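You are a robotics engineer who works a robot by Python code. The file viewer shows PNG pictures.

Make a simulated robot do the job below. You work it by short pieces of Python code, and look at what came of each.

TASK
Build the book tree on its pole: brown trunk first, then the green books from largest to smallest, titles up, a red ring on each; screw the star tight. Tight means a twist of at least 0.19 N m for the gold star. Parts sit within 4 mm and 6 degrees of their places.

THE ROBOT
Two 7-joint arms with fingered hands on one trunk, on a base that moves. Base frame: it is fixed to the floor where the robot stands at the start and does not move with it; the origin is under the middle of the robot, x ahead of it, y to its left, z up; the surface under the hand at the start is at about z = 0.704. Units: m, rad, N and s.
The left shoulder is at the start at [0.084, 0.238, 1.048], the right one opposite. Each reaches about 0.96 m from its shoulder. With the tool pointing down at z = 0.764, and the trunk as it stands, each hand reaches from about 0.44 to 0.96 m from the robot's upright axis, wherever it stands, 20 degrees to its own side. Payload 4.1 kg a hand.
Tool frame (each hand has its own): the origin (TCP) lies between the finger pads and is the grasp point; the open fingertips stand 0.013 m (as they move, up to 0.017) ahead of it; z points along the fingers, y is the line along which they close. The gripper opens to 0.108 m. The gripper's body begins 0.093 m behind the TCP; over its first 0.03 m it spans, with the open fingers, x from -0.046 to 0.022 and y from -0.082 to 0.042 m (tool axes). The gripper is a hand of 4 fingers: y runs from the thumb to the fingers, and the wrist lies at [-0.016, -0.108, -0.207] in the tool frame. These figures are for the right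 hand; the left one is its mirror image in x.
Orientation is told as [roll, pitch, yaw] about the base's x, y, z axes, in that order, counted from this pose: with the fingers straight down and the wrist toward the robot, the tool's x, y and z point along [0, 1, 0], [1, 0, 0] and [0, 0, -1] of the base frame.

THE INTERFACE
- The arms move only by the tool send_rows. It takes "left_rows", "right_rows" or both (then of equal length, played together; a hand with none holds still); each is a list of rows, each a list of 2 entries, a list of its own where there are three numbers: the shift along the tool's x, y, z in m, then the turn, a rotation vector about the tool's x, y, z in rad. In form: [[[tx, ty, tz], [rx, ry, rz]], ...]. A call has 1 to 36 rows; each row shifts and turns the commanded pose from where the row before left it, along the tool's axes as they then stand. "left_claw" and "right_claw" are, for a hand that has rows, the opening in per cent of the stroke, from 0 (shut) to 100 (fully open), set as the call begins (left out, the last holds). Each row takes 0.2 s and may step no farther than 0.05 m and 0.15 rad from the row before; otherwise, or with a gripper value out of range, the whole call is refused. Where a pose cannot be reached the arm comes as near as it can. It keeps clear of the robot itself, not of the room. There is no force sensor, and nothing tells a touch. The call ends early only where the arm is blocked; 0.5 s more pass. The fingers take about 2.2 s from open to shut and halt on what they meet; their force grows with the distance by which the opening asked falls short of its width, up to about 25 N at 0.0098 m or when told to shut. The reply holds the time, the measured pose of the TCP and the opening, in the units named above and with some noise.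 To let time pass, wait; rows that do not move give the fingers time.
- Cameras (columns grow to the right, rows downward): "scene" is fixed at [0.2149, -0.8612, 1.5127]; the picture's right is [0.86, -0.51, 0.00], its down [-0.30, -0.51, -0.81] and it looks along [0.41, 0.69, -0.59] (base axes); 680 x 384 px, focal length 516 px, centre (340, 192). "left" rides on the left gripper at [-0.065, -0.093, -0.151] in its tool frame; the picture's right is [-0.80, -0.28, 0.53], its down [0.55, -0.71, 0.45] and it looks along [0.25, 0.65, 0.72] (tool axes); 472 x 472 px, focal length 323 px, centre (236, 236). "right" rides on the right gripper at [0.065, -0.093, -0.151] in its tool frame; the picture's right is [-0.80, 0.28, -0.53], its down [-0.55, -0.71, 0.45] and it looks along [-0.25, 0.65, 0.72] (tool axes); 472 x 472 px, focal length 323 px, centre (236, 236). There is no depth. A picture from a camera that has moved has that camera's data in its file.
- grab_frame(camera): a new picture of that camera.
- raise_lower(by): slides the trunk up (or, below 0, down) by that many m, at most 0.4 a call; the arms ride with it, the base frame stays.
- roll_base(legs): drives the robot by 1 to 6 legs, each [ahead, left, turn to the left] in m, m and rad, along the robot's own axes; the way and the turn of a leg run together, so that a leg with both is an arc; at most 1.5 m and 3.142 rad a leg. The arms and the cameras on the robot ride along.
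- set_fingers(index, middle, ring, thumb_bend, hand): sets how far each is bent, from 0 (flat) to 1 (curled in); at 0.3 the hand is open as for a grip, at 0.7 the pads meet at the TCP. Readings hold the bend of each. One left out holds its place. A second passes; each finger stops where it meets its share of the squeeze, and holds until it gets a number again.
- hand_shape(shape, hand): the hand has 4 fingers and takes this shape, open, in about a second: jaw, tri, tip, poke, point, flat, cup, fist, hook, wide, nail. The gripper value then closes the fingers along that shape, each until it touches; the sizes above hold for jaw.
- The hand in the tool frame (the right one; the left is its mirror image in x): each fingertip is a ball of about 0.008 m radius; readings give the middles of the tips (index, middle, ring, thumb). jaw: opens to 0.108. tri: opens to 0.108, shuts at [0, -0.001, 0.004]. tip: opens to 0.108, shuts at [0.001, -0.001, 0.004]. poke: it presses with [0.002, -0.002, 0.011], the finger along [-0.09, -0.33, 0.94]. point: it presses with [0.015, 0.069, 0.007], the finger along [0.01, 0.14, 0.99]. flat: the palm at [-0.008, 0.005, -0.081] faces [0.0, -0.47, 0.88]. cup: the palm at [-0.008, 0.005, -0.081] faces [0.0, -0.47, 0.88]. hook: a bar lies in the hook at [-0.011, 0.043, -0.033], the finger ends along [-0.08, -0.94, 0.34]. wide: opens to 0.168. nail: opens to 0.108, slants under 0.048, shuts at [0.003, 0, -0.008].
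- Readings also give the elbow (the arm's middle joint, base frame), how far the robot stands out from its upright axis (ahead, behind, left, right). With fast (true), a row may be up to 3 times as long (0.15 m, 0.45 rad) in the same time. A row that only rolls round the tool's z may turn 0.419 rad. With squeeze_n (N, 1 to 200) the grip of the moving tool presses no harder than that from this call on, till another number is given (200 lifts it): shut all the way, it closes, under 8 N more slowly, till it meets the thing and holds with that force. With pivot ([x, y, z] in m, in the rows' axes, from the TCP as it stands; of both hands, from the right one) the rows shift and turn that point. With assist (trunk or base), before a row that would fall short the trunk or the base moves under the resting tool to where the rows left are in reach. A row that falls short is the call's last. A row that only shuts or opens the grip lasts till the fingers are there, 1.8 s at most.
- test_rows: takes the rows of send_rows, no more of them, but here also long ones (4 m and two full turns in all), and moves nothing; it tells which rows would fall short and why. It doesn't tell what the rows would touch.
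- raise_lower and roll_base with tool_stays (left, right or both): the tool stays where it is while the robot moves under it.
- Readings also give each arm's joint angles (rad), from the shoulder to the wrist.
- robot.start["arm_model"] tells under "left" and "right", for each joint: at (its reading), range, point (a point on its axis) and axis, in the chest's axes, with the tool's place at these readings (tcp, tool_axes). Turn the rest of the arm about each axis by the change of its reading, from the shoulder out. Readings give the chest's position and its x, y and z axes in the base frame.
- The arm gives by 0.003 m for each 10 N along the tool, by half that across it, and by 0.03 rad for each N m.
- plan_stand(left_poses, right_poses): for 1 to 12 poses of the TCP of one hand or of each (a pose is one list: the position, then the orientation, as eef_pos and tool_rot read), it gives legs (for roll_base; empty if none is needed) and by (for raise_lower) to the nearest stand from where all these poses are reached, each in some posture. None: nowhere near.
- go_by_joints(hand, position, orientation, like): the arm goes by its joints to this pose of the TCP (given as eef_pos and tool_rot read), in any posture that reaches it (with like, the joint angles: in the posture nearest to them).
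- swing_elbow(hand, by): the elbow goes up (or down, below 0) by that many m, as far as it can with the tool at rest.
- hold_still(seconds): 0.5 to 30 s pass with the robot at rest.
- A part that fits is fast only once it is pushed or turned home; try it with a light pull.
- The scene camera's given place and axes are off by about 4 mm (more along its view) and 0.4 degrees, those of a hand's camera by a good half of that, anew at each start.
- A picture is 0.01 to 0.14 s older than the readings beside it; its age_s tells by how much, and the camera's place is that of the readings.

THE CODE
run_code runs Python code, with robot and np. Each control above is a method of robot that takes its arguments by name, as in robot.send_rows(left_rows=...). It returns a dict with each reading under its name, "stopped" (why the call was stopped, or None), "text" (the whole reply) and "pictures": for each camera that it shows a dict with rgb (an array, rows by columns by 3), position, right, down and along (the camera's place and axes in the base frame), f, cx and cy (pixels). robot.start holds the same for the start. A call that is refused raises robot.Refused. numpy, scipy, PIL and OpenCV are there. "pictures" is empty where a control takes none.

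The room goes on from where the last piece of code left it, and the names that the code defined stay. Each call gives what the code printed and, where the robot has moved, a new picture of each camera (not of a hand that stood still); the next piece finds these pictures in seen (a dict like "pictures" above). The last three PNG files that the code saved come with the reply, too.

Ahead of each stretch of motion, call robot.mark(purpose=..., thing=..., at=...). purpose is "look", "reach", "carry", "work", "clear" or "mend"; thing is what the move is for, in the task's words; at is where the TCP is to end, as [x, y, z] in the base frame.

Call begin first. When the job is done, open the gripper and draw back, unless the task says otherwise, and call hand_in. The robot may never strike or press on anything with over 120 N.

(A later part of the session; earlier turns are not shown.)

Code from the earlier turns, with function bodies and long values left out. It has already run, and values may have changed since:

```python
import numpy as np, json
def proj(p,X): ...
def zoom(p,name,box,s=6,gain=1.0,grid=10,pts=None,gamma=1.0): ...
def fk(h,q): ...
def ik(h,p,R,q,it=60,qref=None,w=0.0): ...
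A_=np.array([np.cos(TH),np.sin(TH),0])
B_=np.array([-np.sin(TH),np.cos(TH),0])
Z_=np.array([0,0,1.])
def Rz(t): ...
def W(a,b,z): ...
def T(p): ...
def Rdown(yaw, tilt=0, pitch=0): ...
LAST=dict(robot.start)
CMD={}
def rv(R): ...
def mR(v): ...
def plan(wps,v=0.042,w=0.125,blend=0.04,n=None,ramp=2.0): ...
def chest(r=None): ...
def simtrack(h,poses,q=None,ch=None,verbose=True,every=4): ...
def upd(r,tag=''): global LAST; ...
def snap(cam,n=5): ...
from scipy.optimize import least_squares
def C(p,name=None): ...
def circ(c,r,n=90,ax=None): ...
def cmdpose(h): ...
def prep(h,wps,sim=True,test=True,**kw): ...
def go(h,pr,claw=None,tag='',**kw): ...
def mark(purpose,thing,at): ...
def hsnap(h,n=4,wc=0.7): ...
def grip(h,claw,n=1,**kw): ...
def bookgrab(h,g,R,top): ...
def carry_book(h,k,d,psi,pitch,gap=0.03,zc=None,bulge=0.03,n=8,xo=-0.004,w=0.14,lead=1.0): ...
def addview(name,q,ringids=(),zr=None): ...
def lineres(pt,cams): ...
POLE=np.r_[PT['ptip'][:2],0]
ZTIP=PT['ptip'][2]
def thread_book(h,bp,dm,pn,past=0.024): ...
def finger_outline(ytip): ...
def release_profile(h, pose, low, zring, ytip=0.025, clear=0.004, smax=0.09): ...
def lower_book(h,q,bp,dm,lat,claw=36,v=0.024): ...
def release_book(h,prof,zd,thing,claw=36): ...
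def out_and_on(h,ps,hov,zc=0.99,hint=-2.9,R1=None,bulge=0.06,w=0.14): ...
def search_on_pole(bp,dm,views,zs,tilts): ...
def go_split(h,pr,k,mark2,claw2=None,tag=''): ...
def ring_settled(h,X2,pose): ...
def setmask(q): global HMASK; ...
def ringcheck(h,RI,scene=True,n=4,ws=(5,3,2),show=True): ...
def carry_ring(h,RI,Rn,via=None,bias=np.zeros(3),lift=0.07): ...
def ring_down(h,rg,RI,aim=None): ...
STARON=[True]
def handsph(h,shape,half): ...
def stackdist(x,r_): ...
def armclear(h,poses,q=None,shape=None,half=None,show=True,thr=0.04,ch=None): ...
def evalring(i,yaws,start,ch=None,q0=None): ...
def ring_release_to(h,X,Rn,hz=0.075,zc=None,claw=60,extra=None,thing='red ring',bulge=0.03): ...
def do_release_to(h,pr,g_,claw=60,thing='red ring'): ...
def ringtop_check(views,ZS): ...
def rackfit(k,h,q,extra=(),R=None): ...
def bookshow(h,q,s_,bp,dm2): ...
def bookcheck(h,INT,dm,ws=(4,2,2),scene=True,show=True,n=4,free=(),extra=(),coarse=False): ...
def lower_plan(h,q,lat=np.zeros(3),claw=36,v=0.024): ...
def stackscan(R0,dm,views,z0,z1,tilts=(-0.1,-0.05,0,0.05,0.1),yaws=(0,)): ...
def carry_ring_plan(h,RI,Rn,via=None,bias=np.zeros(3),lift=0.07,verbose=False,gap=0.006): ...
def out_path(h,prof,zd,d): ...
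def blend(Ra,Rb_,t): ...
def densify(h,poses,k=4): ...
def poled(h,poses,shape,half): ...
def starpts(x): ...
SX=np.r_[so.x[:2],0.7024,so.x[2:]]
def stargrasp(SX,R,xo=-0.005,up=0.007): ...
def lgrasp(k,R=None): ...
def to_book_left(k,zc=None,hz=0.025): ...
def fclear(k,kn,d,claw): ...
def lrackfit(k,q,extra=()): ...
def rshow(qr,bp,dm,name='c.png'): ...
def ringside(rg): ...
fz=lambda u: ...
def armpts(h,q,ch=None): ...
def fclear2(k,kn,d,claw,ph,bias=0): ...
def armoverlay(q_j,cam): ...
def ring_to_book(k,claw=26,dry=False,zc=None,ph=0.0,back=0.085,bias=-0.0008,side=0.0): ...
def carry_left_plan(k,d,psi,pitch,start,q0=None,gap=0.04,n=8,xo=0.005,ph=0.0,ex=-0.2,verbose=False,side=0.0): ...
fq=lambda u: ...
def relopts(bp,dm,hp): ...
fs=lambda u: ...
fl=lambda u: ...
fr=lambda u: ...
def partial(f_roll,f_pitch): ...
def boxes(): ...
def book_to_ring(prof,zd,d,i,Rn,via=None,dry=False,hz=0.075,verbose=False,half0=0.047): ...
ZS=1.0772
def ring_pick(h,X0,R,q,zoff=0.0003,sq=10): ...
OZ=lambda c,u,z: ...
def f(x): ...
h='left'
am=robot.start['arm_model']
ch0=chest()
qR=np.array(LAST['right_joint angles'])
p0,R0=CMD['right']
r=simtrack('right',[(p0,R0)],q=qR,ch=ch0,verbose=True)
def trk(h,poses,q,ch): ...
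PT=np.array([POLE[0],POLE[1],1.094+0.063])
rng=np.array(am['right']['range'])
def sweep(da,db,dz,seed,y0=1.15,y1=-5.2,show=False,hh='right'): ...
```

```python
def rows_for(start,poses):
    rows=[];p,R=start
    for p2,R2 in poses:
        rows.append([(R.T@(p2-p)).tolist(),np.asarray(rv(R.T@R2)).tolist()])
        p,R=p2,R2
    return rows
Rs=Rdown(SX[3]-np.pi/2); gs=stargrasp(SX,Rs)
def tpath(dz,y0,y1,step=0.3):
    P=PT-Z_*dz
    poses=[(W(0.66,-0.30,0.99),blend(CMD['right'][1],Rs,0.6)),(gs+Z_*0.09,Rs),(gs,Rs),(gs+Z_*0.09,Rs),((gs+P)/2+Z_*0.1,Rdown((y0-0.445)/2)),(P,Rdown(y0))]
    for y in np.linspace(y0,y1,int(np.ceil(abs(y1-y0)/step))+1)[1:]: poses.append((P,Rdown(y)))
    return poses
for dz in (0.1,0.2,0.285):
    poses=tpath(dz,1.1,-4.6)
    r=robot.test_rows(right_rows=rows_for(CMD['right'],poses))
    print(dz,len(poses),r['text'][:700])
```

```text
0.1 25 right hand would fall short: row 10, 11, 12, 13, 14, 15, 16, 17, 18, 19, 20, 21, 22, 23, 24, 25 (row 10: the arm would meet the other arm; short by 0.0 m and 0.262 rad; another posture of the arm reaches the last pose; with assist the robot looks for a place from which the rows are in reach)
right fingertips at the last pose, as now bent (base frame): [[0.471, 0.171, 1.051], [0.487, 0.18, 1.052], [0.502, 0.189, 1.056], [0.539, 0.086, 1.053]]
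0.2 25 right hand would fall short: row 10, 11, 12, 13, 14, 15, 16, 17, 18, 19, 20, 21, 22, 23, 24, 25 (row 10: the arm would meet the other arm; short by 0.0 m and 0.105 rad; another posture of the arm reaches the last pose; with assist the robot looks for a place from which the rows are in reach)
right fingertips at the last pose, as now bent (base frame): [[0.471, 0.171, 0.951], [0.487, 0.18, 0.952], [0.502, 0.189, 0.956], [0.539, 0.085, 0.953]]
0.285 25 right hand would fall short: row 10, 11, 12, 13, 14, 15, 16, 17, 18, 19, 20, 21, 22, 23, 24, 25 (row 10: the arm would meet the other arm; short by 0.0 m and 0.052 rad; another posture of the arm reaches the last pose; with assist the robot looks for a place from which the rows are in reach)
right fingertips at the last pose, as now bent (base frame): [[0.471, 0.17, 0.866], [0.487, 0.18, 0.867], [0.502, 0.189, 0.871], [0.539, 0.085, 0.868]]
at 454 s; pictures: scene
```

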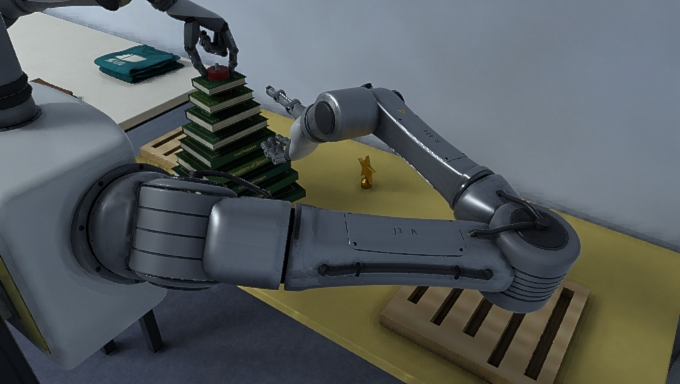

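```python
camL=np.array([-0.065,-0.093,-0.151]); rL=np.array([-0.80,-0.28,0.53]); dL=np.array([0.55,-0.71,0.45]); aL=np.array([0.25,0.65,0.72])
def viewpose(Cp,tgt,uv,Rref):
    v=aL+rL*(uv[0]-236)/323+dL*(uv[1]-236)/323; v/=np.linalg.norm(v)
    w=tgt-Cp; w/=np.linalg.norm(w)
    a=Rref@v; ax=np.cross(a,w); ang=np.arctan2(np.linalg.norm(ax),a@w)
    R=mR(ax/np.linalg.norm(ax)*ang)@Rref
    return Cp-R@camL,R,ang
pL,RL=CMD['left']; qL=np.array(LAST['left_joint angles'])
tgt=np.array([POLE[0],POLE[1],1.11])
DZ=0.27
for Ca,Cb,Cz in ((0.42,0.19,1.15),(0.46,0.20,1.15),(0.50,0.21,1.15)):
  for uv in ((350,200),(330,130)):
    p,R,ang=viewpose(W(Ca,Cb,Cz),tgt,uv,RL)
    plow=p-Z_*DZ
    poses=[(pL+Z_*0.02,RL),(pL+Z_*0.045,RL),(W(0.50,0.06,1.15),blend(RL,R,0.3)),(W(0.50,0.17,1.03),blend(RL,R,0.7)),(plow,R)]
    pp=plan([(pL,RL)]+poses) if False else poses
    Q,E=trk('left',densify('left',poses,k=6),qL,ch0)
    Q2,E2=trk('left',[(plow,R)],Q[-1],ch0)
    rl=np.array(am['left']['range'])
    print((Ca,Cb,Cz),uv,'ang %.2f'%ang,'tcp',np.round(T(p),3),'z',np.round([R[:,2]@A_,R[:,2]@B_,R[2,2]],2),'q',np.round(Q[-1],2),'E %.4f'%E.max(),'m %.2f'%np.min(np.minimum(Q-rl[:,0],rl[:,1]-Q)),'r %.3f'%np.hypot(*(p-tgt)[:2]))
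```

```text
(0.42, 0.19, 1.15) (350, 200) ang 0.83 tcp [0.53  0.057 1.073] z [-0.   -0.77 -0.64] q [ 0.2   1.14 -0.36  1.61  2.59 -0.91 -1.05] E 0.0393 m 0.01 r 0.148
(0.42, 0.19, 1.15) (330, 130) ang 0.66 tcp [0.52  0.07  1.044] z [-0.06 -0.62 -0.78] q [ 0.5   1.34 -0.88  1.61  2.8  -0.78 -1.26] E 0.0001 m 0.02 r 0.161
(0.46, 0.2, 1.15) (350, 200) ang 0.88 tcp [0.545 0.053 1.069] z [-0.15 -0.77 -0.62] q [ 0.38  1.11 -0.51  1.42  2.63 -1.09 -1.04] E 0.0075 m 0.01 r 0.147
(0.46, 0.2, 1.15) (330, 130) ang 0.73 tcp [0.537 0.067 1.041] z [-0.19 -0.61 -0.77] q [ 0.55  1.22 -0.81  1.45  2.64 -1.01 -1.13] E 0.0001 m 0.09 r 0.159
(0.5, 0.21, 1.15) (350, 200) ang 0.94 tcp [0.56  0.052 1.065] z [-0.29 -0.75 -0.6 ] q [ 0.58  1.06 -0.71  1.2   2.69 -1.28 -1.06] E 0.0003 m 0.01 r 0.150
(0.5, 0.21, 1.15) (330, 130) ang 0.81 tcp [0.553 0.067 1.038] z [-0.31 -0.59 -0.75] q [ 0.62  1.09 -0.77  1.26  2.53 -1.25 -1.08] E 0.0001 m 0.12 r 0.163
at 454 s; pictures: none, as the robot has not moved
```

```python
for dz in (0,0.12,0.25):
    print('dz',dz)
    sweep(0,0,dz,[1.6,0.2,-1.3,1.0,2.0,-1.4,-1.5],y0=3.6,y1=-1.0,show=True)
```

```text
dz 0
   y 3.6 [ 2.11 -0.18 -0.68  0.31  1.86 -2.   -2.3 ] e 0.1751 m 0.01 sp 0.0 elb [ 0.36 -0.25  1.3 ]
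   y 3.2 [ 2.18  0.04 -1.53  0.61  2.79 -2.   -1.99] e 0.0166 m 0.01 sp 1.5 elb [ 0.38 -0.31  1.33]
   y 2.8 [ 2.16  0.21 -1.54  0.87  2.85 -1.72 -1.64] e 0.0001 m 0.01 sp 1.5 elb [ 0.4  -0.37  1.36]
   y 2.4 [ 2.17  0.37 -1.57  1.14  2.85 -1.38 -1.3 ] e 0.0002 m 0.01 sp 1.4 elb [ 0.4  -0.42  1.38]
   y 2.0 [ 2.25  0.48 -1.67  1.37  2.85 -1.03 -0.97] e 0.0002 m 0.01 sp 1.4 elb [ 0.39 -0.46  1.41]
   y 1.6 [ 2.4   0.53 -1.84  1.56  2.85 -0.7  -0.61] e 0.0001 m 0.01 sp 1.4 elb [ 0.35 -0.46  1.46]
   y 1.2 [ 2.61  0.47 -2.04  1.7   2.85 -0.45 -0.2 ] e 0.0001 m 0.01 sp 1.5 elb [ 0.29 -0.43  1.5 ]
   y 0.8 [ 2.81  0.32 -2.23  1.77  2.85 -0.31  0.27] e 0.0001 m 0.01 sp 1.4 elb [ 0.22 -0.37  1.52]
   y 0.4 [ 2.96  0.15 -2.33  1.78  2.81 -0.35  0.77] e 0.0039 m 0.01 sp 1.6 elb [ 0.16 -0.31  1.51]
   y -0.0 [ 2.96  0.12 -2.27  1.76  2.49 -0.59  1.42] e 0.0009 m 0.01 sp 1.4 elb [ 0.16 -0.3   1.5 ]
   y -0.4 [ 2.95  0.02 -2.27  1.6   2.6  -0.89  1.68] e 0.0000 m 0.01 sp 1.2 elb [ 0.16 -0.26  1.48]
   y -0.8 [ 2.91 -0.09 -2.3   1.38  2.73 -1.22  1.9 ] e 0.0000 m 0.06 sp 1.3 elb [ 0.17 -0.23  1.45]
dz 0.12
   y 3.6 [ 1.99 -0.02 -1.46  0.82  2.47 -2.   -2.29] e 0.0002 m 0.01 sp 0.0 elb [ 0.41 -0.31  1.39]
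   y 3.2 [ 1.98  0.09 -1.49  0.91  2.61 -1.79 -1.95] e 0.0000 m 0.22 sp 1.2 elb [ 0.42 -0.34  1.4 ]
   y 2.8 [ 1.99  0.22 -1.55  1.09  2.71 -1.5  -1.65] e 0.0000 m 0.15 sp 1.3 elb [ 0.43 -0.39  1.42]
   y 2.4 [ 2.05  0.34 -1.65  1.3   2.79 -1.15 -1.36] e 0.0000 m 0.08 sp 1.3 elb [ 0.43 -0.43  1.45]
   y 2.0 [ 2.16  0.42 -1.79  1.5   2.85 -0.79 -1.07] e 0.0002 m 0.01 sp 1.4 elb [ 0.41 -0.45  1.5 ]
   y 1.6 [ 2.31  0.44 -1.94  1.68  2.85 -0.44 -0.69] e 0.0001 m 0.01 sp 1.5 elb [ 0.38 -0.44  1.54]
   y 1.2 [ 2.52  0.34 -2.13  1.82  2.85 -0.15 -0.23] e 0.0001 m 0.01 sp 1.7 elb [ 0.32 -0.39  1.58]
   y 0.8 [ 2.74  0.13 -2.3   1.89  2.85  0.01  0.31] e 0.0001 m 0.01 sp 1.7 elb [ 0.24 -0.31  1.6 ]
   y 0.4 [ 2.92 -0.08 -2.39  1.88  2.85 -0.04  0.85] e 0.0001 m 0.01 sp 1.4 elb [ 0.17 -0.24  1.58]
   y -0.0 [ 2.96 -0.17 -2.38  1.84  2.66 -0.27  1.45] e 0.0156 m 0.01 sp 2.2 elb [ 0.16 -0.21  1.55]
   y -0.4 [ 2.94 -0.19 -2.33  1.7   2.65 -0.62  1.79] e 0.0000 m 0.02 sp 1.2 elb [ 0.16 -0.2   1.55]
   y -0.8 [ 2.88 -0.26 -2.34  1.49  2.79 -0.98  1.99] e 0.0000 m 0.07 sp 1.3 elb [ 0.18 -0.19  1.52]
dz 0.25
   y 3.6 [ 1.66 -0.08 -1.27  0.92  2.06 -1.96 -2.2 ] e 0.0000 m 0.05 sp 0.0 elb [ 0.43 -0.32  1.4 ]
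   y 3.2 [ 1.62  0.03 -1.25  1.02  2.15 -1.77 -1.84] e 0.0000 m 0.24 sp 1.2 elb [ 0.45 -0.36  1.4 ]
   y 2.8 [ 1.58  0.16 -1.26  1.2   2.19 -1.51 -1.48] e 0.0000 m 0.50 sp 1.3 elb [ 0.47 -0.41  1.4 ]
   y 2.4 [ 1.57  0.3  -1.32  1.42  2.15 -1.19 -1.1 ] e 0.0000 m 0.70 sp 1.5 elb [ 0.47 -0.46  1.41]
   y 2.0 [ 1.63  0.42 -1.45  1.65  2.01 -0.84 -0.63] e 0.0000 m 0.82 sp 1.8 elb [ 0.47 -0.5   1.44]
   y 1.6 [ 1.8   0.47 -1.74  1.85  1.66 -0.45  0.11] e 0.0001 m 0.66 sp 3.1 elb [ 0.46 -0.5   1.51]
   y 1.2 [ 1.76  0.49 -1.77  1.96  1.   -0.58  1.01] e 0.0000 m 0.56 sp 2.1 elb [ 0.47 -0.51  1.49]
   y 0.8 [ 1.7   0.45 -1.7   2.01  0.83 -0.93  1.46] e 0.0000 m 0.50 sp 1.4 elb [ 0.47 -0.51  1.47]
   y 0.4 [ 1.71  0.36 -1.67  2.01  0.85 -1.24  1.83] e 0.0000 m 0.50 sp 1.2 elb [ 0.47 -0.47  1.46]
   y -0.0 [ 1.73  0.25 -1.63  1.95  0.99 -1.51  2.15] e 0.0000 m 0.50 sp 1.1 elb [ 0.47 -0.43  1.46]
   y -0.4 [ 1.73  0.15 -1.57  1.83  1.17 -1.72  2.44] e 0.0000 m 0.28 sp 1.1 elb [ 0.46 -0.39  1.45]
   y -0.8 [ 1.72  0.05 -1.51  1.65  1.36 -1.89  2.71] e 0.0000 m 0.12 sp 1.0 elb [ 0.45 -0.36  1.43]
at 454 s; pictures: none, as the robot has not moved
```

```python
rl=np.array(am['left']['range'])
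for Ca,Cb,Cz in ((0.36,0.19,1.17),(0.40,0.21,1.17),(0.44,0.22,1.17)):
  for uv in ((150,70),(230,70)):
    p,R,ang=viewpose(W(Ca,Cb,Cz),tgt,uv,RL)
    poses=[(pL+Z_*0.02,RL),(pL+Z_*0.04,RL),(W(0.48,0.03,1.125),blend(RL,R,0.5)),(p,R)]
    Q,E=trk('left',densify('left',poses,k=6),qL,ch0)
    Q2,E2=trk('left',[(p-Z_*d,R) for d in np.linspace(0,0.289,15)],Q[-1],ch0)
    print((Ca,Cb,Cz),uv,'ang %.2f'%ang,'tcp',np.round(T(p),3),'z',np.round([R[:,2]@A_,R[:,2]@B_,R[2,2]],2),'r %.3f'%np.hypot(*(p-tgt)[:2]))
    print('     q',np.round(Q[-1],2),'E %.4f'%E.max(),'m %.2f'%np.min(np.minimum(Q-rl[:,0],rl[:,1]-Q)),' up: q',np.round(Q2[-1],2),'E %.4f'%E2.max(),'m %.2f'%np.min(np.minimum(Q2-rl[:,0],rl[:,1]-Q2)))
```

```text
(0.36, 0.19, 1.17) (150, 70) ang 0.63 tcp [0.427 0.092 1.023] z [-0.2  -0.26 -0.94] r 0.204
     q [ 0.71  1.87 -0.64  2.08  2.64 -1.05 -0.79] E 0.0001 m 0.12  up: q [ 0.44  1.46 -0.91  1.91  2.27 -0.76 -1.05] E 0.0000 m 0.23
(0.36, 0.19, 1.17) (230, 70) ang 0.49 tcp [0.451 0.098 1.032] z [-0.11 -0.36 -0.93] r 0.200
     q [ 0.74  1.93 -0.72  2.07  2.71 -0.87 -0.77] E 0.0001 m 0.12  up: q [ 0.46  1.5  -0.96  1.89  2.47 -0.6  -1.11] E 0.0000 m 0.15
(0.4, 0.21, 1.17) (150, 70) ang 0.76 tcp [0.448 0.102 1.023] z [-0.27 -0.24 -0.93] r 0.205
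     q [ 0.72  1.71 -0.58  1.93  2.58 -1.27 -0.79] E 0.0001 m 0.12  up: q [ 0.46  1.34 -0.82  1.75  2.25 -1.02 -1.1 ] E 0.0000 m 0.29
(0.4, 0.21, 1.17) (230, 70) ang 0.60 tcp [0.472 0.105 1.031] z [-0.19 -0.35 -0.91] r 0.201
     q [ 0.7   1.76 -0.61  1.92  2.64 -1.09 -0.75] E 0.0001 m 0.12  up: q [ 0.45  1.38 -0.83  1.72  2.38 -0.87 -1.09] E 0.0000 m 0.23
(0.44, 0.22, 1.17) (150, 70) ang 0.88 tcp [0.469 0.106 1.022] z [-0.33 -0.22 -0.92] r 0.202
     q [ 0.79  1.55 -0.56  1.79  2.52 -1.47 -0.78] E 0.0001 m 0.12  up: q [ 0.52  1.23 -0.77  1.6   2.2  -1.25 -1.13] E 0.0000 m 0.34
(0.44, 0.22, 1.17) (230, 70) ang 0.71 tcp [0.493 0.106 1.029] z [-0.27 -0.34 -0.9 ] r 0.198
     q [ 0.75  1.59 -0.57  1.78  2.55 -1.3  -0.71] E 0.0001 m 0.12  up: q [ 0.5   1.25 -0.76  1.57  2.3  -1.11 -1.08] E 0.0000 m 0.31
at 454 s; pictures: none, as the robot has not moved
```

```python
pV,RV,ang=viewpose(W(0.36,0.19,1.17),tgt,(235,90),RL)
mark('clear','red ring',pV)
grip(h,62,n=4)
print(LAST['left_finger_gap'],LAST['left_fingertips'])
wps=[(pL+Z_*0.045,RL),(W(0.475,0.03,1.135),blend(RL,RV,0.5)),(pV,RV)]
pr=prep(h,wps)
print(len(pr[0]))
for p,R in pr[0]: print(np.round(T(p),3), end=' ')
armclear(h,pr[0],shape='tip',half=0.04)
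```

```text
t 455.9 err [-0.2  0.5 -0.8] [ 1. -1. -5.] gap 0.0681 q [1.225, 1.398, -0.775, 2.417, 1.548, -1.183, 0.88] elb [0.28 0.3  1.21] chest z 1.1465 ["left joints allow a turn about the tool's z of: [3.665, -2.967]"]
0.0681 [[-0.0001, 0.0403, 0.0042], [0.0094, -0.0039, -0.0518], [0.0271, -0.0078, -0.06], [0.0037, -0.0409, 0.003]]
n 8 q [ 0.72  1.93 -0.71  2.06  2.78 -0.86 -0.82] arm-pole 0.23 margin 0.08 hand-pole (np.float64(0.018), 0, 7)
every row is in reach
8
[ 0.511 -0.085  1.105] [ 0.506 -0.068  1.131] [ 0.493 -0.029  1.135] [0.481 0.01  1.133] [0.47  0.043 1.112] [0.462 0.065 1.079] [0.455 0.084 1.05 ] [0.453 0.091 1.038] near: {'stack': (0.012, 'itip', 0), 'pole': (0.02, 'curl', 0)}
at 456 s; pictures: scene, left
```

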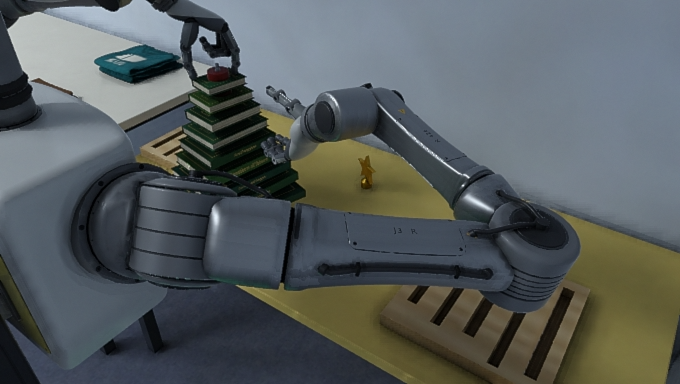

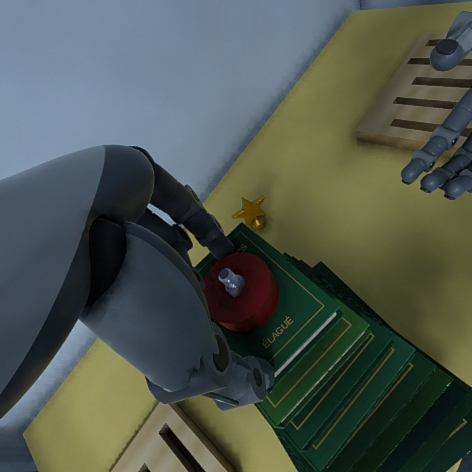

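```python
wps=[(pL+Z_*0.055,RL),(W(0.475,0.04,1.135),blend(RL,RV,0.5)),(pV,RV)]
pr=prep(h,wps,v=0.032,blend=0.03)
for p,R in pr[0]: print(np.round(T(p),3), end=' ')
armclear(h,pr[0],shape='tip',half=0.04)
go(h,pr)
ZS+=0.016
sc=snap('scene',4)
ringtop_check([C(sc)],ZS)
qv=hsnap('left',4)
print(proj(C(qv),np.array([POLE[0],POLE[1],ZTIP])))
u,v=proj(C(qv),np.array([POLE[0],POLE[1],ZTIP]))
zoom(qv,'z1.png',(int(u)-50,int(v)-30,int(u)+50,int(v)+60),8,2.0,gamma=0.8,pts=[proj(C(qv),np.array([POLE[0],POLE[1],z])) for z in (ZTIP,ZS)])
```

```text
n 11 q [ 0.74  1.93 -0.73  2.06  2.78 -0.86 -0.82] arm-pole 0.23 margin 0.08 hand-pole (np.float64(0.018), 0, 7)
every row is in reach
[ 0.511 -0.085  1.101] [ 0.511 -0.084  1.126] [ 0.505 -0.063  1.143] [ 0.496 -0.035  1.141] [ 0.488 -0.006  1.139] [0.48  0.022 1.135] [0.472 0.046 1.12 ] [0.466 0.061 1.095] [0.46  0.075 1.069] [0.455 0.087 1.047] [0.453 0.091 1.038] near: {'stack': (0.008, 'itip', 0), 'pole': (0.018, 'curl', 0)}
t 459.2 err [0.2 0.9 0. ] [-3.  1. -0.] gap 0.068 q [0.756, 1.937, -0.756, 2.072, 2.793, -0.855, -0.84] elb [0.1  0.33 1.28] chest z 1.1468 ["left joints allow a turn about the tool's z of: [2.793, -3.491]"]
left cam-cmd [ 0.   1.2 -0.9] [-4.   0.  -0.9] eef-cmd [0.2 0.9 0. ] [-3.2  1.4 -0.1]
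[233.9501  90.5712]
at 459 s; pictures: scene, left, c.png, z1.png
```

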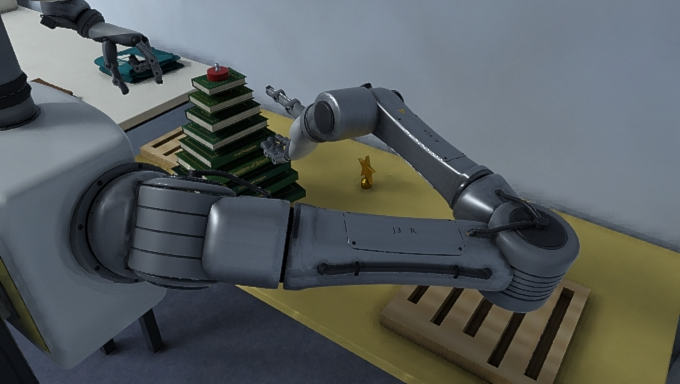

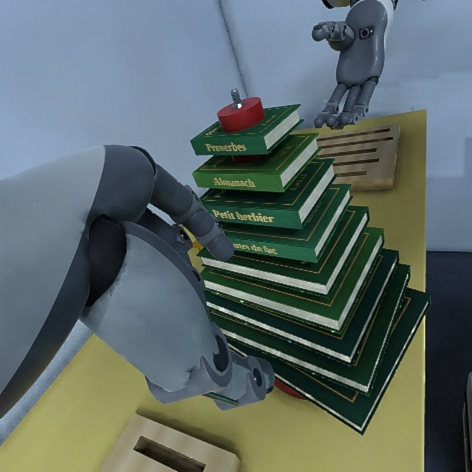

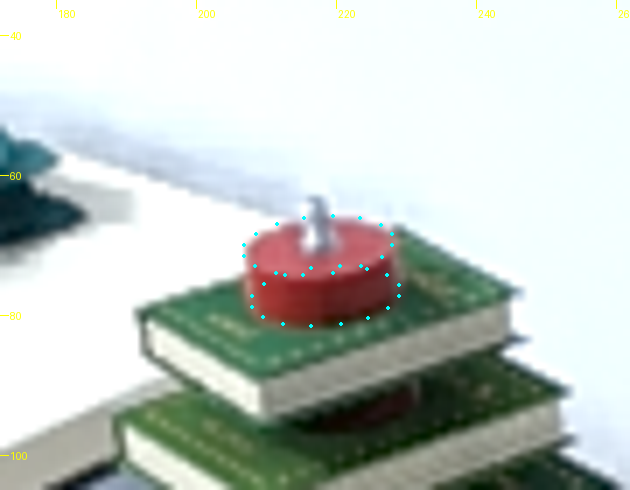

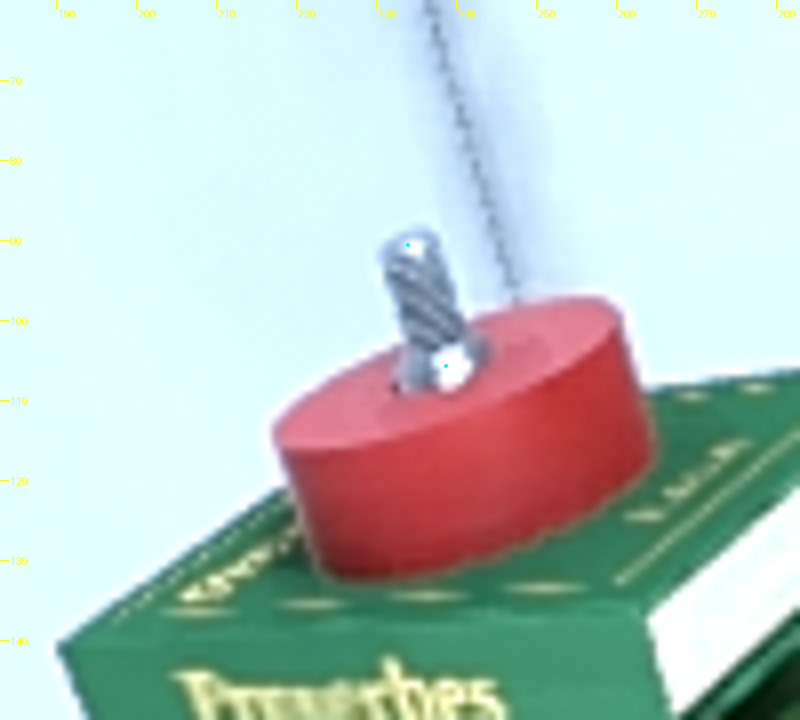

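```python
LTOP=qv
h='right'
Rs=Rdown(SX[3]-np.pi/2); gs=stargrasp(SX,Rs)
wps=[(W(0.66,-0.31,0.99),blend(CMD['right'][1],Rs,0.6)),(gs+Z_*0.11,Rs),(gs+Z_*0.062,Rs)]
pr=prep(h,wps)
for p,R in pr[0]: print(np.round(T(p),3), end=' ')
armclear(h,pr[0],shape='jaw',half=0.045)
simtrack(h,pr[0]+[(gs,Rs)],verbose=True,every=3)
for dz in (0.2,0.285):
    poses=tpath(dz,1.15,-2.3)
    r=robot.test_rows(right_rows=rows_for(CMD['right'],poses))
    print(dz,len(poses),r['text'][:400])
```

```text
n 19 q [ 1.53  0.22 -1.54  0.58 -2.01  1.12 -1.86] arm-pole 0.24 margin 0.37 hand-pole (np.float64(0.155), 17, 1)
every row is in reach
[ 0.492 -0.272  1.054] [ 0.507 -0.276  1.048] [ 0.524 -0.28   1.042] [ 0.542 -0.284  1.035] [ 0.559 -0.287  1.028] [ 0.577 -0.291  1.022] [ 0.595 -0.295  1.015] [ 0.612 -0.299  1.008] [ 0.63  -0.303  1.002] [ 0.647 -0.307  0.995] [ 0.667 -0.307  0.984] [ 0.69  -0.302  0.968] [ 0.714 -0.296  0.951] [ 0.738 -0.29   0.933] [ 0.761 -0.284  0.916] [ 0.785 -0.278  0.899] [ 0.808 -0.272  0.875] [ 0.817 -0.269  0.842] [ 0.817 -0.269  0.827] near: {'star': (0.012, 'ftip', 18)}
0 tcp [ 0.49 -0.27  1.05] [ 0.98  1.1  -0.85  2.14 -1.49  0.78 -0.25] e0.000 elb [ 0.33 -0.79  1.09] wr [ 0.43 -0.47  1.15] pole 0.40
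3 tcp [ 0.54 -0.28  1.04] [ 1.12  1.04 -0.92  1.91 -1.42  1.02 -0.61] e0.000 elb [ 0.37 -0.76  1.12] wr [ 0.5  -0.46  1.18] pole 0.38
6 tcp [ 0.59 -0.3   1.01] [ 1.28  0.96 -1.02  1.69 -1.47  1.23 -0.91] e0.000 elb [ 0.4  -0.72  1.15] wr [ 0.56 -0.43  1.2 ] pole 0.36
9 tcp [ 0.65 -0.31  0.99] [ 1.42  0.86 -1.15  1.48 -1.59  1.35 -1.19] e0.000 elb [ 0.43 -0.68  1.18] wr [ 0.6  -0.4   1.21] pole 0.33
12 tcp [ 0.71 -0.3   0.95] [ 1.53  0.67 -1.3   1.22 -1.76  1.36 -1.46] e0.000 elb [ 0.46 -0.6   1.19] wr [ 0.65 -0.33  1.17] pole 0.28
15 tcp [ 0.79 -0.28  0.9 ] [ 1.58  0.41 -1.45  0.87 -1.93  1.26 -1.73] e0.000 elb [ 0.47 -0.51  1.18] wr [ 0.7  -0.26  1.11] pole 0.25
18 tcp [ 0.82 -0.27  0.83] [ 1.53  0.22 -1.54  0.58 -2.01  1.12 -1.86] e0.000 elb [ 0.47 -0.44  1.13] wr [ 0.71 -0.24  1.03] pole 0.25
19 tcp [ 0.82 -0.27  0.77] [ 1.44  0.13 -1.55  0.42 -2.04  1.02 -1.89] e0.000 elb [ 0.46 -0.42  1.09] wr [ 0.71 -0.24  0.97] pole 0.25
0.2 18 every row is in reach
right fingertips at the last pose, as now bent (base frame): [[0.499, 0.075, 0.951], [0.48, 0.08, 0.952], [0.464, 0.085, 0.956], [0.517, 0.182, 0.953]]
0.285 18 right hand would fall short: row 15, 16, 17, 18 (row 15: the arm would meet the other arm; short by 0.0 m and 0.105 rad; another posture of the arm reaches the last pose; with assist the robot looks for a place from which the rows are in reach)
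right fingertips at the last pose, as now bent (base frame): [[0.498, 0.074, 0.866], [0.48, 0.08, 0.867], [0.464, 0.085, 0.871], [0.517, 0.182, 0.868]]
at 459 s; pictures: scene
```

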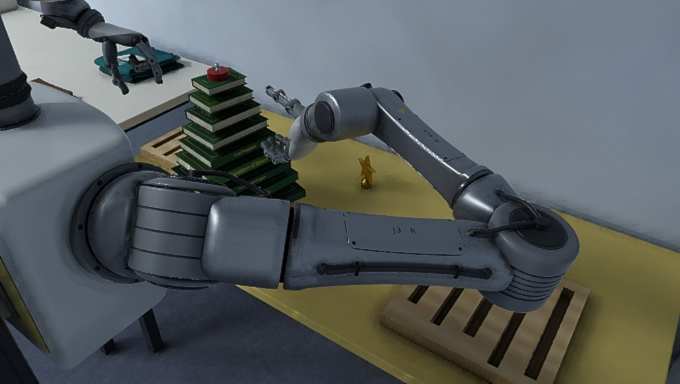

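```python
mark('reach','gold star',gs)
go(h,pr,claw=34)
print(LAST['right_finger_gap'],LAST['right_fingertips'])
qs=hsnap('right',4)
cs=C(qs)
sp_=starpts(SX)
try:
    pts=[proj(cs,sp_(k,s)) for k in range(10) for s in (-1,1)]
except Exception as e:
    print(e); pts=[]
pts+= [proj(cs,x) for x in circ(SX[:3],0.0138,n=24)]
P_=np.array(pts); u0,v0=(P_.min(0)-25).astype(int); u1,v1=(P_.max(0)+25).astype(int)
print(u0,v0,u1,v1)
zoom(qs,'z1.png',(u0,v0,u1,v1),6,1.8,gamma=0.8,pts=pts)
```

```text
t 464.1 err [-1.9 -0.6 -2. ] [-4.  5. -2.] gap 0.0385 q [1.497, 0.248, -1.456, 0.646, -2.107, 1.161, -1.831] elb [ 0.47 -0.46  1.12] chest z 1.1463 ["right joints allow a turn about the tool's z of: [0.349, -0.873]"]
0.0385 [[0.0097, 0.0256, 0.004], [-0.0096, 0.0256, 0.0041], [-0.0265, 0.0263, -0.0006], [-0.0024, -0.0276, 0.0039]]
right cam-cmd [-2.6 -1.9 -1.6] [-3.1  5.  -2.8] eef-cmd [-1.9 -0.6 -2. ] [-3.9  5.1 -1.7]
117 266 268 386
at 464 s; pictures: scene, right, z1.png
```

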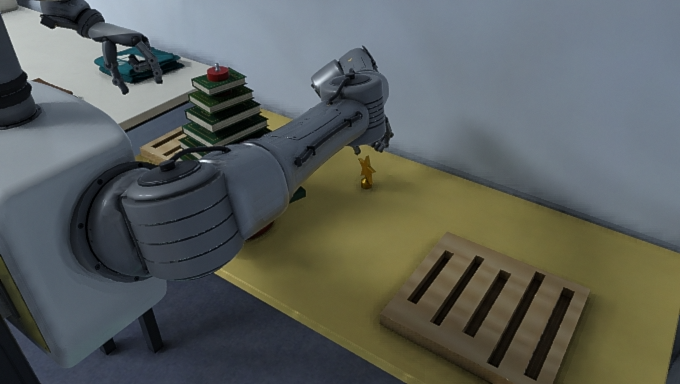

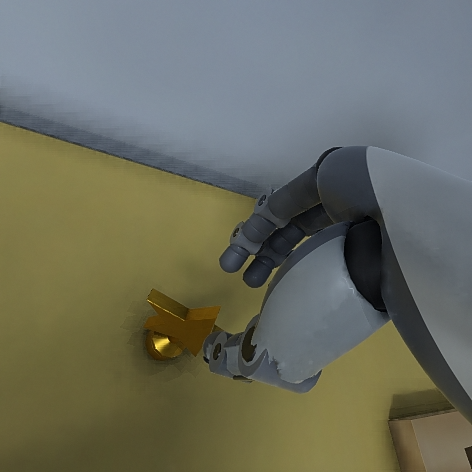

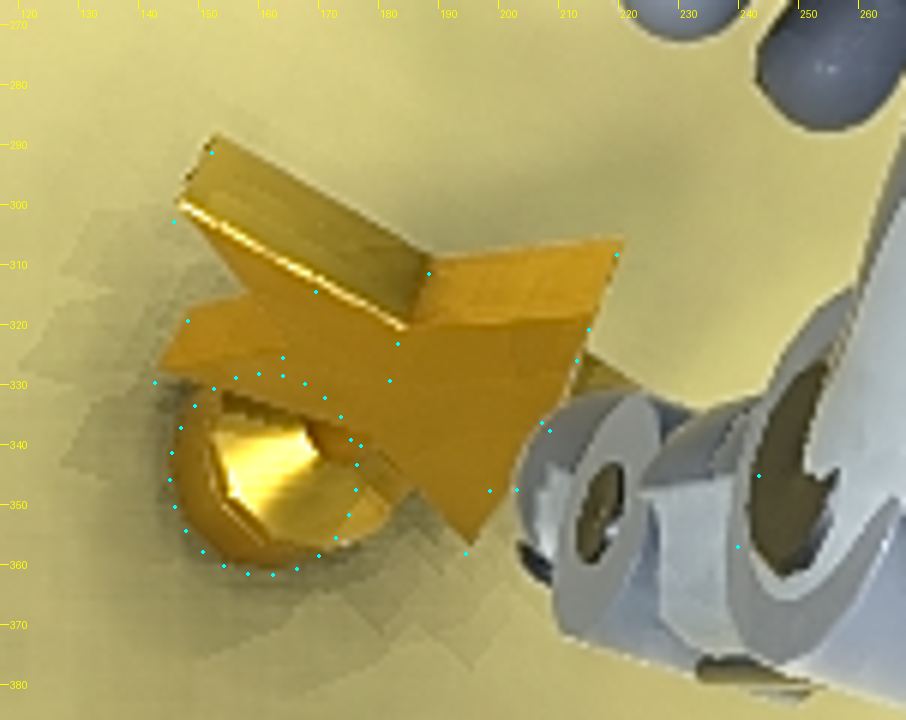

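```python
obs=[(153.0,288.3),(146.7,299.8),(188.8,308.7),(184.5,320.8),(220.8,305.7),(215.7,318.7),(143.3,327.0),(149.0,317.2),(195.7,357.2)]
cand=[(k,s) for k in range(10) for s in (-1,1)]
pp=np.array([proj(cs,sp_(k,s)) for k,s in cand])
ids=[cand[int(np.argmin(np.linalg.norm(pp-np.array(o),axis=1)))] for o in obs]
print(ids)
def fres(x,free):
    X=SX.copy(); X[free]=x
    f=starpts(X)
    r=[np.array(proj(cs,f(k,s)))-np.array(o) for (k,s),o in zip(ids,obs)]
    return np.concatenate(r)
for free in ([0,1,3],[0,1,3,4],[0,1,3,5,6,7],[0,1,3,4,6,7]):
    r=least_squares(fres,SX[free],args=(free,),x_scale=0.01)
    X=SX.copy(); X[free]=r.x
    print(free,np.round(X,4),np.round(T(X[:3]),4),'rms %.2f'%np.sqrt(np.mean(r.fun**2)))
print('pose',np.round(T(qs['pose'][0]),4))
```

```text
[(2, 1), (2, -1), (1, 1), (1, -1), (0, 1), (0, -1), (4, -1), (4, 1), (6, -1)]
[0, 1, 3] [0.8572 0.0862 0.7024 1.1134 0.0559 0.041  0.0178 0.0091] [ 0.8167 -0.2742  0.7024] rms 0.43
[0, 1, 3, 4] [0.8561 0.0869 0.7024 1.1137 0.0584 0.041  0.0178 0.0091] [ 0.816  -0.2731  0.7024] rms 0.31
[0, 1, 3, 5, 6, 7] [0.8571 0.0861 0.7024 1.1138 0.0559 0.0415 0.0183 0.0093] [ 0.8166 -0.2743  0.7024] rms 0.31
[0, 1, 3, 4, 6, 7] [0.8561 0.0869 0.7024 1.1138 0.0583 0.041  0.0181 0.0092] [ 0.816  -0.2731  0.7024] rms 0.31
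pose [ 0.8153 -0.2694  0.8259]
at 464 s; pictures: none, as the robot has not moved
```

```python
SX0=SX.copy()
SX=SX.copy(); SX[0]=0.8567; SX[1]=0.0865; SX[3]=1.1136; SX[4]=0.057; SX[6]=0.0181; SX[7]=0.0092
Rs=Rdown(SX[3]-np.pi/2); gs=stargrasp(SX,Rs)
hp=qs['pose']
dp=hp[0]-CMD[h][0]; dR=hp[1]@CMD[h][1].T
print(dp*1000,np.array(rv(dR))*1000, 'gs in star', Rs.T@(gs-(SX[:3]+Z_*SX[4])))
pc=gs-dp; Rc=dR.T@Rs
pr=prep(h,[(np.array([pc[0],pc[1],pc[2]+0.04]),Rc),(pc,Rc)],v=0.018)
for p,R in pr[0]: print(np.round(T(p),4), end=' ')
go(h,pr)
qs2=hsnap('right',4); cs=C(qs2); hp=qs2['pose']
sp_=starpts(SX)
pts=[proj(cs,sp_(k,s)) for k in range(10) for s in (-1,1)]+[proj(cs,x) for x in circ(SX[:3],0.0138,n=24)]
P_=np.array(pts); u0,v0=(P_.min(0)-20).astype(int); u1,v1=(P_.max(0)+20).astype(int)
print(u0,v0,u1,v1)
zoom(qs2,'z1.png',(u0,v0,u1,v1),5,1.8,gamma=0.8,pts=pts)
print('star centre in tool',hp[1].T@(SX[:3]+Z_*SX[4]-hp[0]))
```

```text
[-1.6717 -0.9421 -1.3425] [-3.514   5.039  -2.2461] gs in star [ 0.005 -0.    -0.007]
n 5 q [ 1.44  0.14 -1.51  0.43 -2.08  1.04 -1.88] arm-pole 0.25 margin 0.40 hand-pole (np.float64(0.156), 0, 1)
every row is in reach
[ 0.8182 -0.2692  0.8212] [ 0.8197 -0.2691  0.8064] [ 0.8205 -0.2691  0.7888] [ 0.8205 -0.2691  0.7739] [ 0.8205 -0.2691  0.7677] t 465.5 err [-2.  -1.9 -2.1] [-7.  0. -1.] gap 0.0385 q [1.428, 0.152, -1.473, 0.48, -2.14, 1.059, -1.85] elb [ 0.46 -0.43  1.09] chest z 1.1463 ["right joints allow a turn about the tool's z of: [0.175, -0.873]"]
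right cam-cmd [-1.7 -0.8  0.7] [-4.7  1.2 -0.7] eef-cmd [-2.  -1.9 -2.1] [-6.7  0.1 -1.2]
153 240 318 372
star centre in tool [-0.0049 -0.0003  0.0078]
at 465 s; pictures: scene, right, z1.png
```

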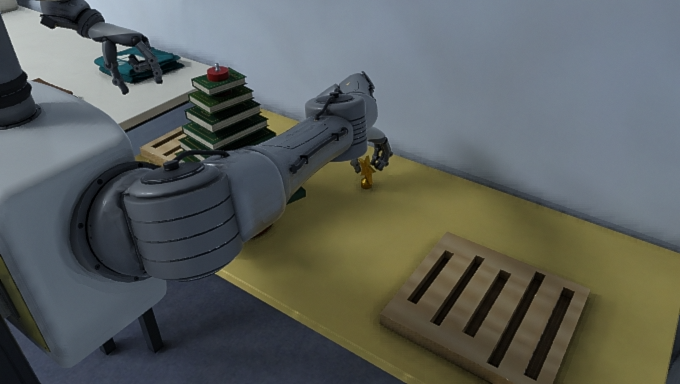

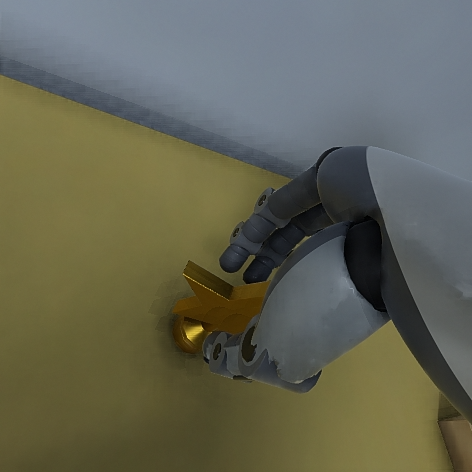

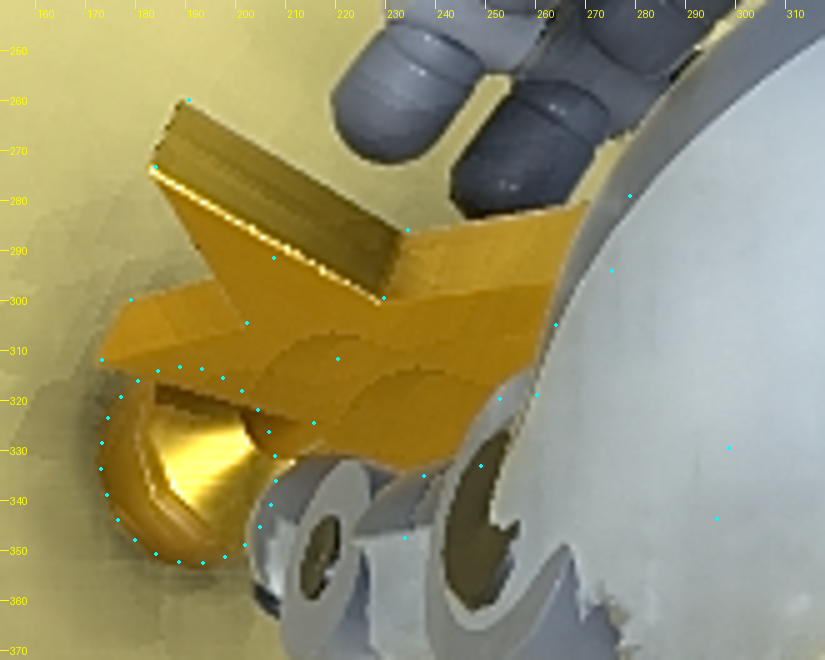

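```python
grip(h,0,n=6,squeeze_n=10)
print(LAST['right_finger_gap'],LAST['right_fingertips'],LAST['right_bend'])
qs3=hsnap('right',4); cs=C(qs3); hp=qs3['pose']
pts=[proj(cs,sp_(k,s)) for k in range(10) for s in (-1,1)]+[proj(cs,x) for x in circ(SX[:3],0.0138,n=24)]
zoom(qs3,'z1.png',(u0,v0,u1,v1),5,1.8,gamma=0.8,pts=pts)
```

```text
t 468.4 err [-2.3 -1.7 -1.9] [-7.  0. -0.] gap 0.0052 q [1.428, 0.154, -1.473, 0.482, -2.14, 1.061, -1.848] elb [ 0.46 -0.43  1.09] chest z 1.1463 ["right joints allow a turn about the tool's z of: [0.175, -0.873]"]
0.0052 [[0.0078, 0.0094, 0.0033], [-0.0101, 0.0075, 0.0041], [-0.0275, 0.0048, 0.0006], [-0.0005, -0.0137, 0.0035]] [0.69, 0.7, 0.71, 0.66]
right cam-cmd [-1.9 -0.6  0.9] [-4.2  0.5 -0.5] eef-cmd [-2.3 -1.7 -1.9] [-6.7  0.1 -0.2]
at 468 s; pictures: scene, right, z1.png
```

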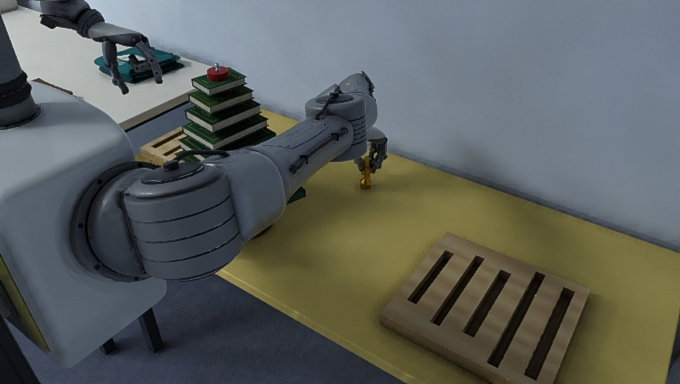

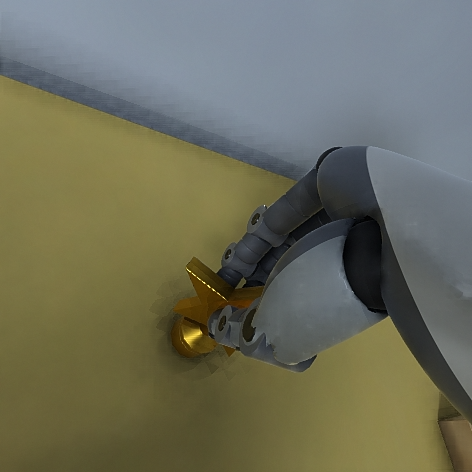

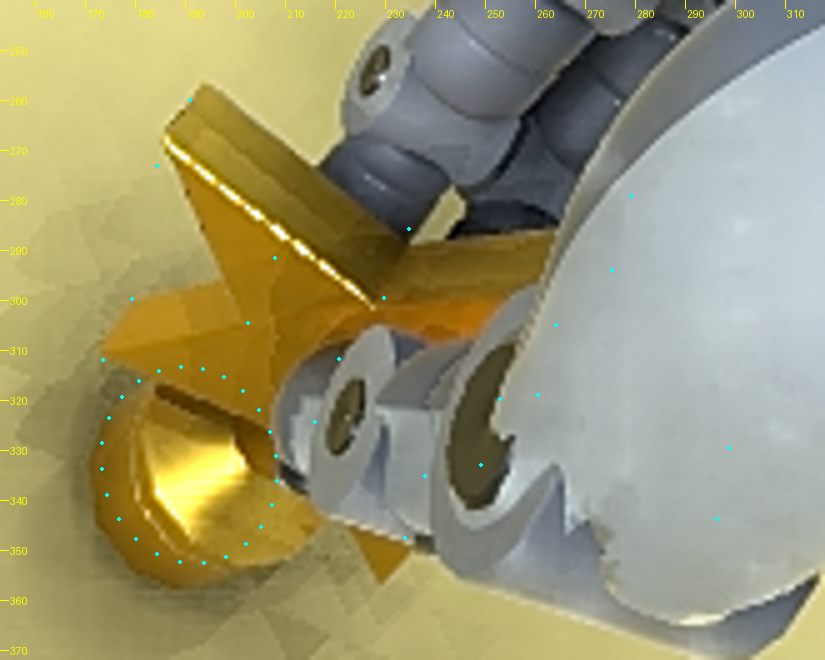

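```python
mark('carry','gold star',np.array([POLE[0],POLE[1],1.172]))
STARON[0]=False
upd(robot.raise_lower(by=0.26,tool_stays='left'))
print(LAST['stopped'],LAST['chest position'],LAST['right_finger_gap'],LAST['right_fingertips'])
print(LAST['left_joint angles'],LAST['right_joint angles'])
oldL=CMD['left']; oldR=CMD['right']
CMD['left']=cmdpose('left'); CMD['right']=cmdpose('right')
print((CMD['left'][0]-oldL[0])*1000,(CMD['right'][0]-oldR[0])*1000)
qs4=hsnap('right',4); cs=C(qs4); hp=qs4['pose']
zoom(qs4,'z1.png',(160,245,270,370),8,1.8,gamma=0.8)
```

```text
None [0.112, -0.2354, 1.405] 0.0056 [[0.0078, 0.0094, 0.0033], [-0.0098, 0.0059, 0.0041], [-0.0275, 0.0048, 0.0006], [-0.0005, -0.0137, 0.0035]]
[0.506, 1.564, -0.988, 1.925, 2.621, -0.602, -1.201] [1.428, 0.159, -1.473, 0.494, -2.143, 1.065, -1.841]
[-0.7006  0.6538 -0.1102] [ -2.3401  -1.6596 259.237 ]
right cam-cmd [1.6 0.8 1.2] [-2.9 -2.2 -2.9] eef-cmd [ 1.   0.5 -1. ] [-4.4 -0.5 -0.9]
at 473 s; pictures: scene, right, z1.png
```

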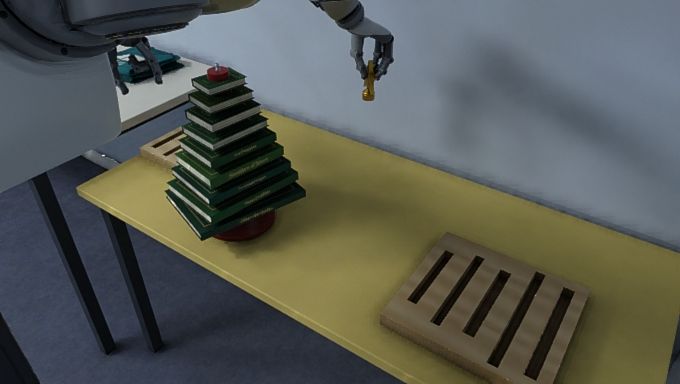

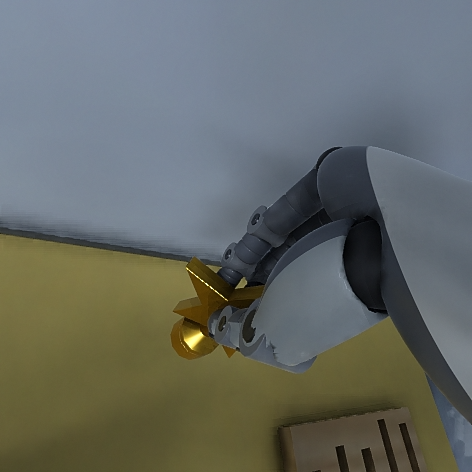

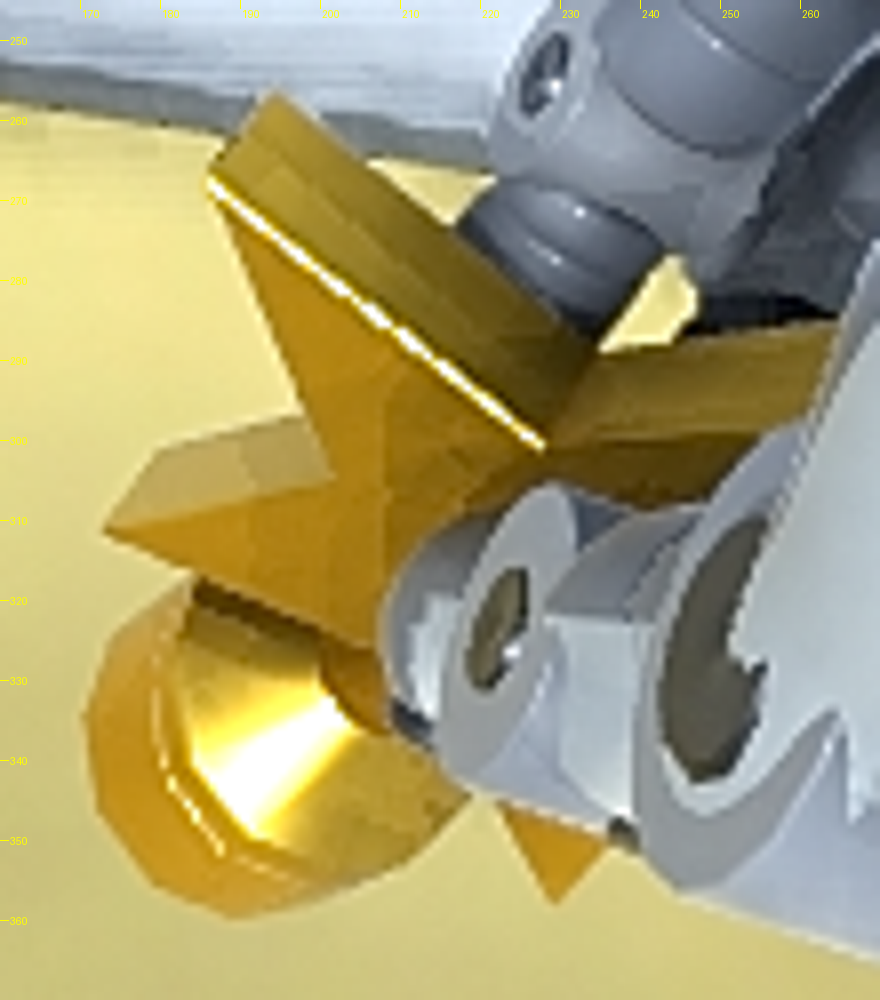

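```python
SHP=dict(hc=0.057,Ro=0.041,Ri=0.0181,t=0.0092,rn=0.0138)
def sloc(k,s,S=None):
    S=S or SHP
    f=starpts(np.array([0,0,0,-0.426,S['hc'],S['Ro'],S['Ri'],S['t']]))
    return np.array(f(k,s))
print([np.round(sloc(k,1),4) for k in (0,1,2,4)], np.round(sloc(0,-1),4))
print(np.round(np.array(sp_(2,1))-SX[:3],4),np.round(Rz(SX[3]+0.426)@sloc(2,1),4))
sc=snap('scene',6); csn=C(sc)
nb=hp[0]+hp[1]@np.array([-0.005,-0.003,0.065])
u,v=proj(csn,nb); print(u,v)
zoom(sc,'z2.png',(int(u)-30,int(v)-55,int(u)+30,int(v)+15),12,1.6,gamma=0.8)
```

```text
[array([-0.    , -0.0046,  0.098 ]), array([ 0.0106, -0.0046,  0.0716]), array([ 0.039 , -0.0047,  0.0697]), array([ 0.0241, -0.0046,  0.0238])] [0.     0.0046 0.098 ]
[0.0059 0.0388 0.0697] [0.0059 0.0388 0.0697]
368.89763205747926 98.94700208337404
at 473 s; pictures: z2.png
```

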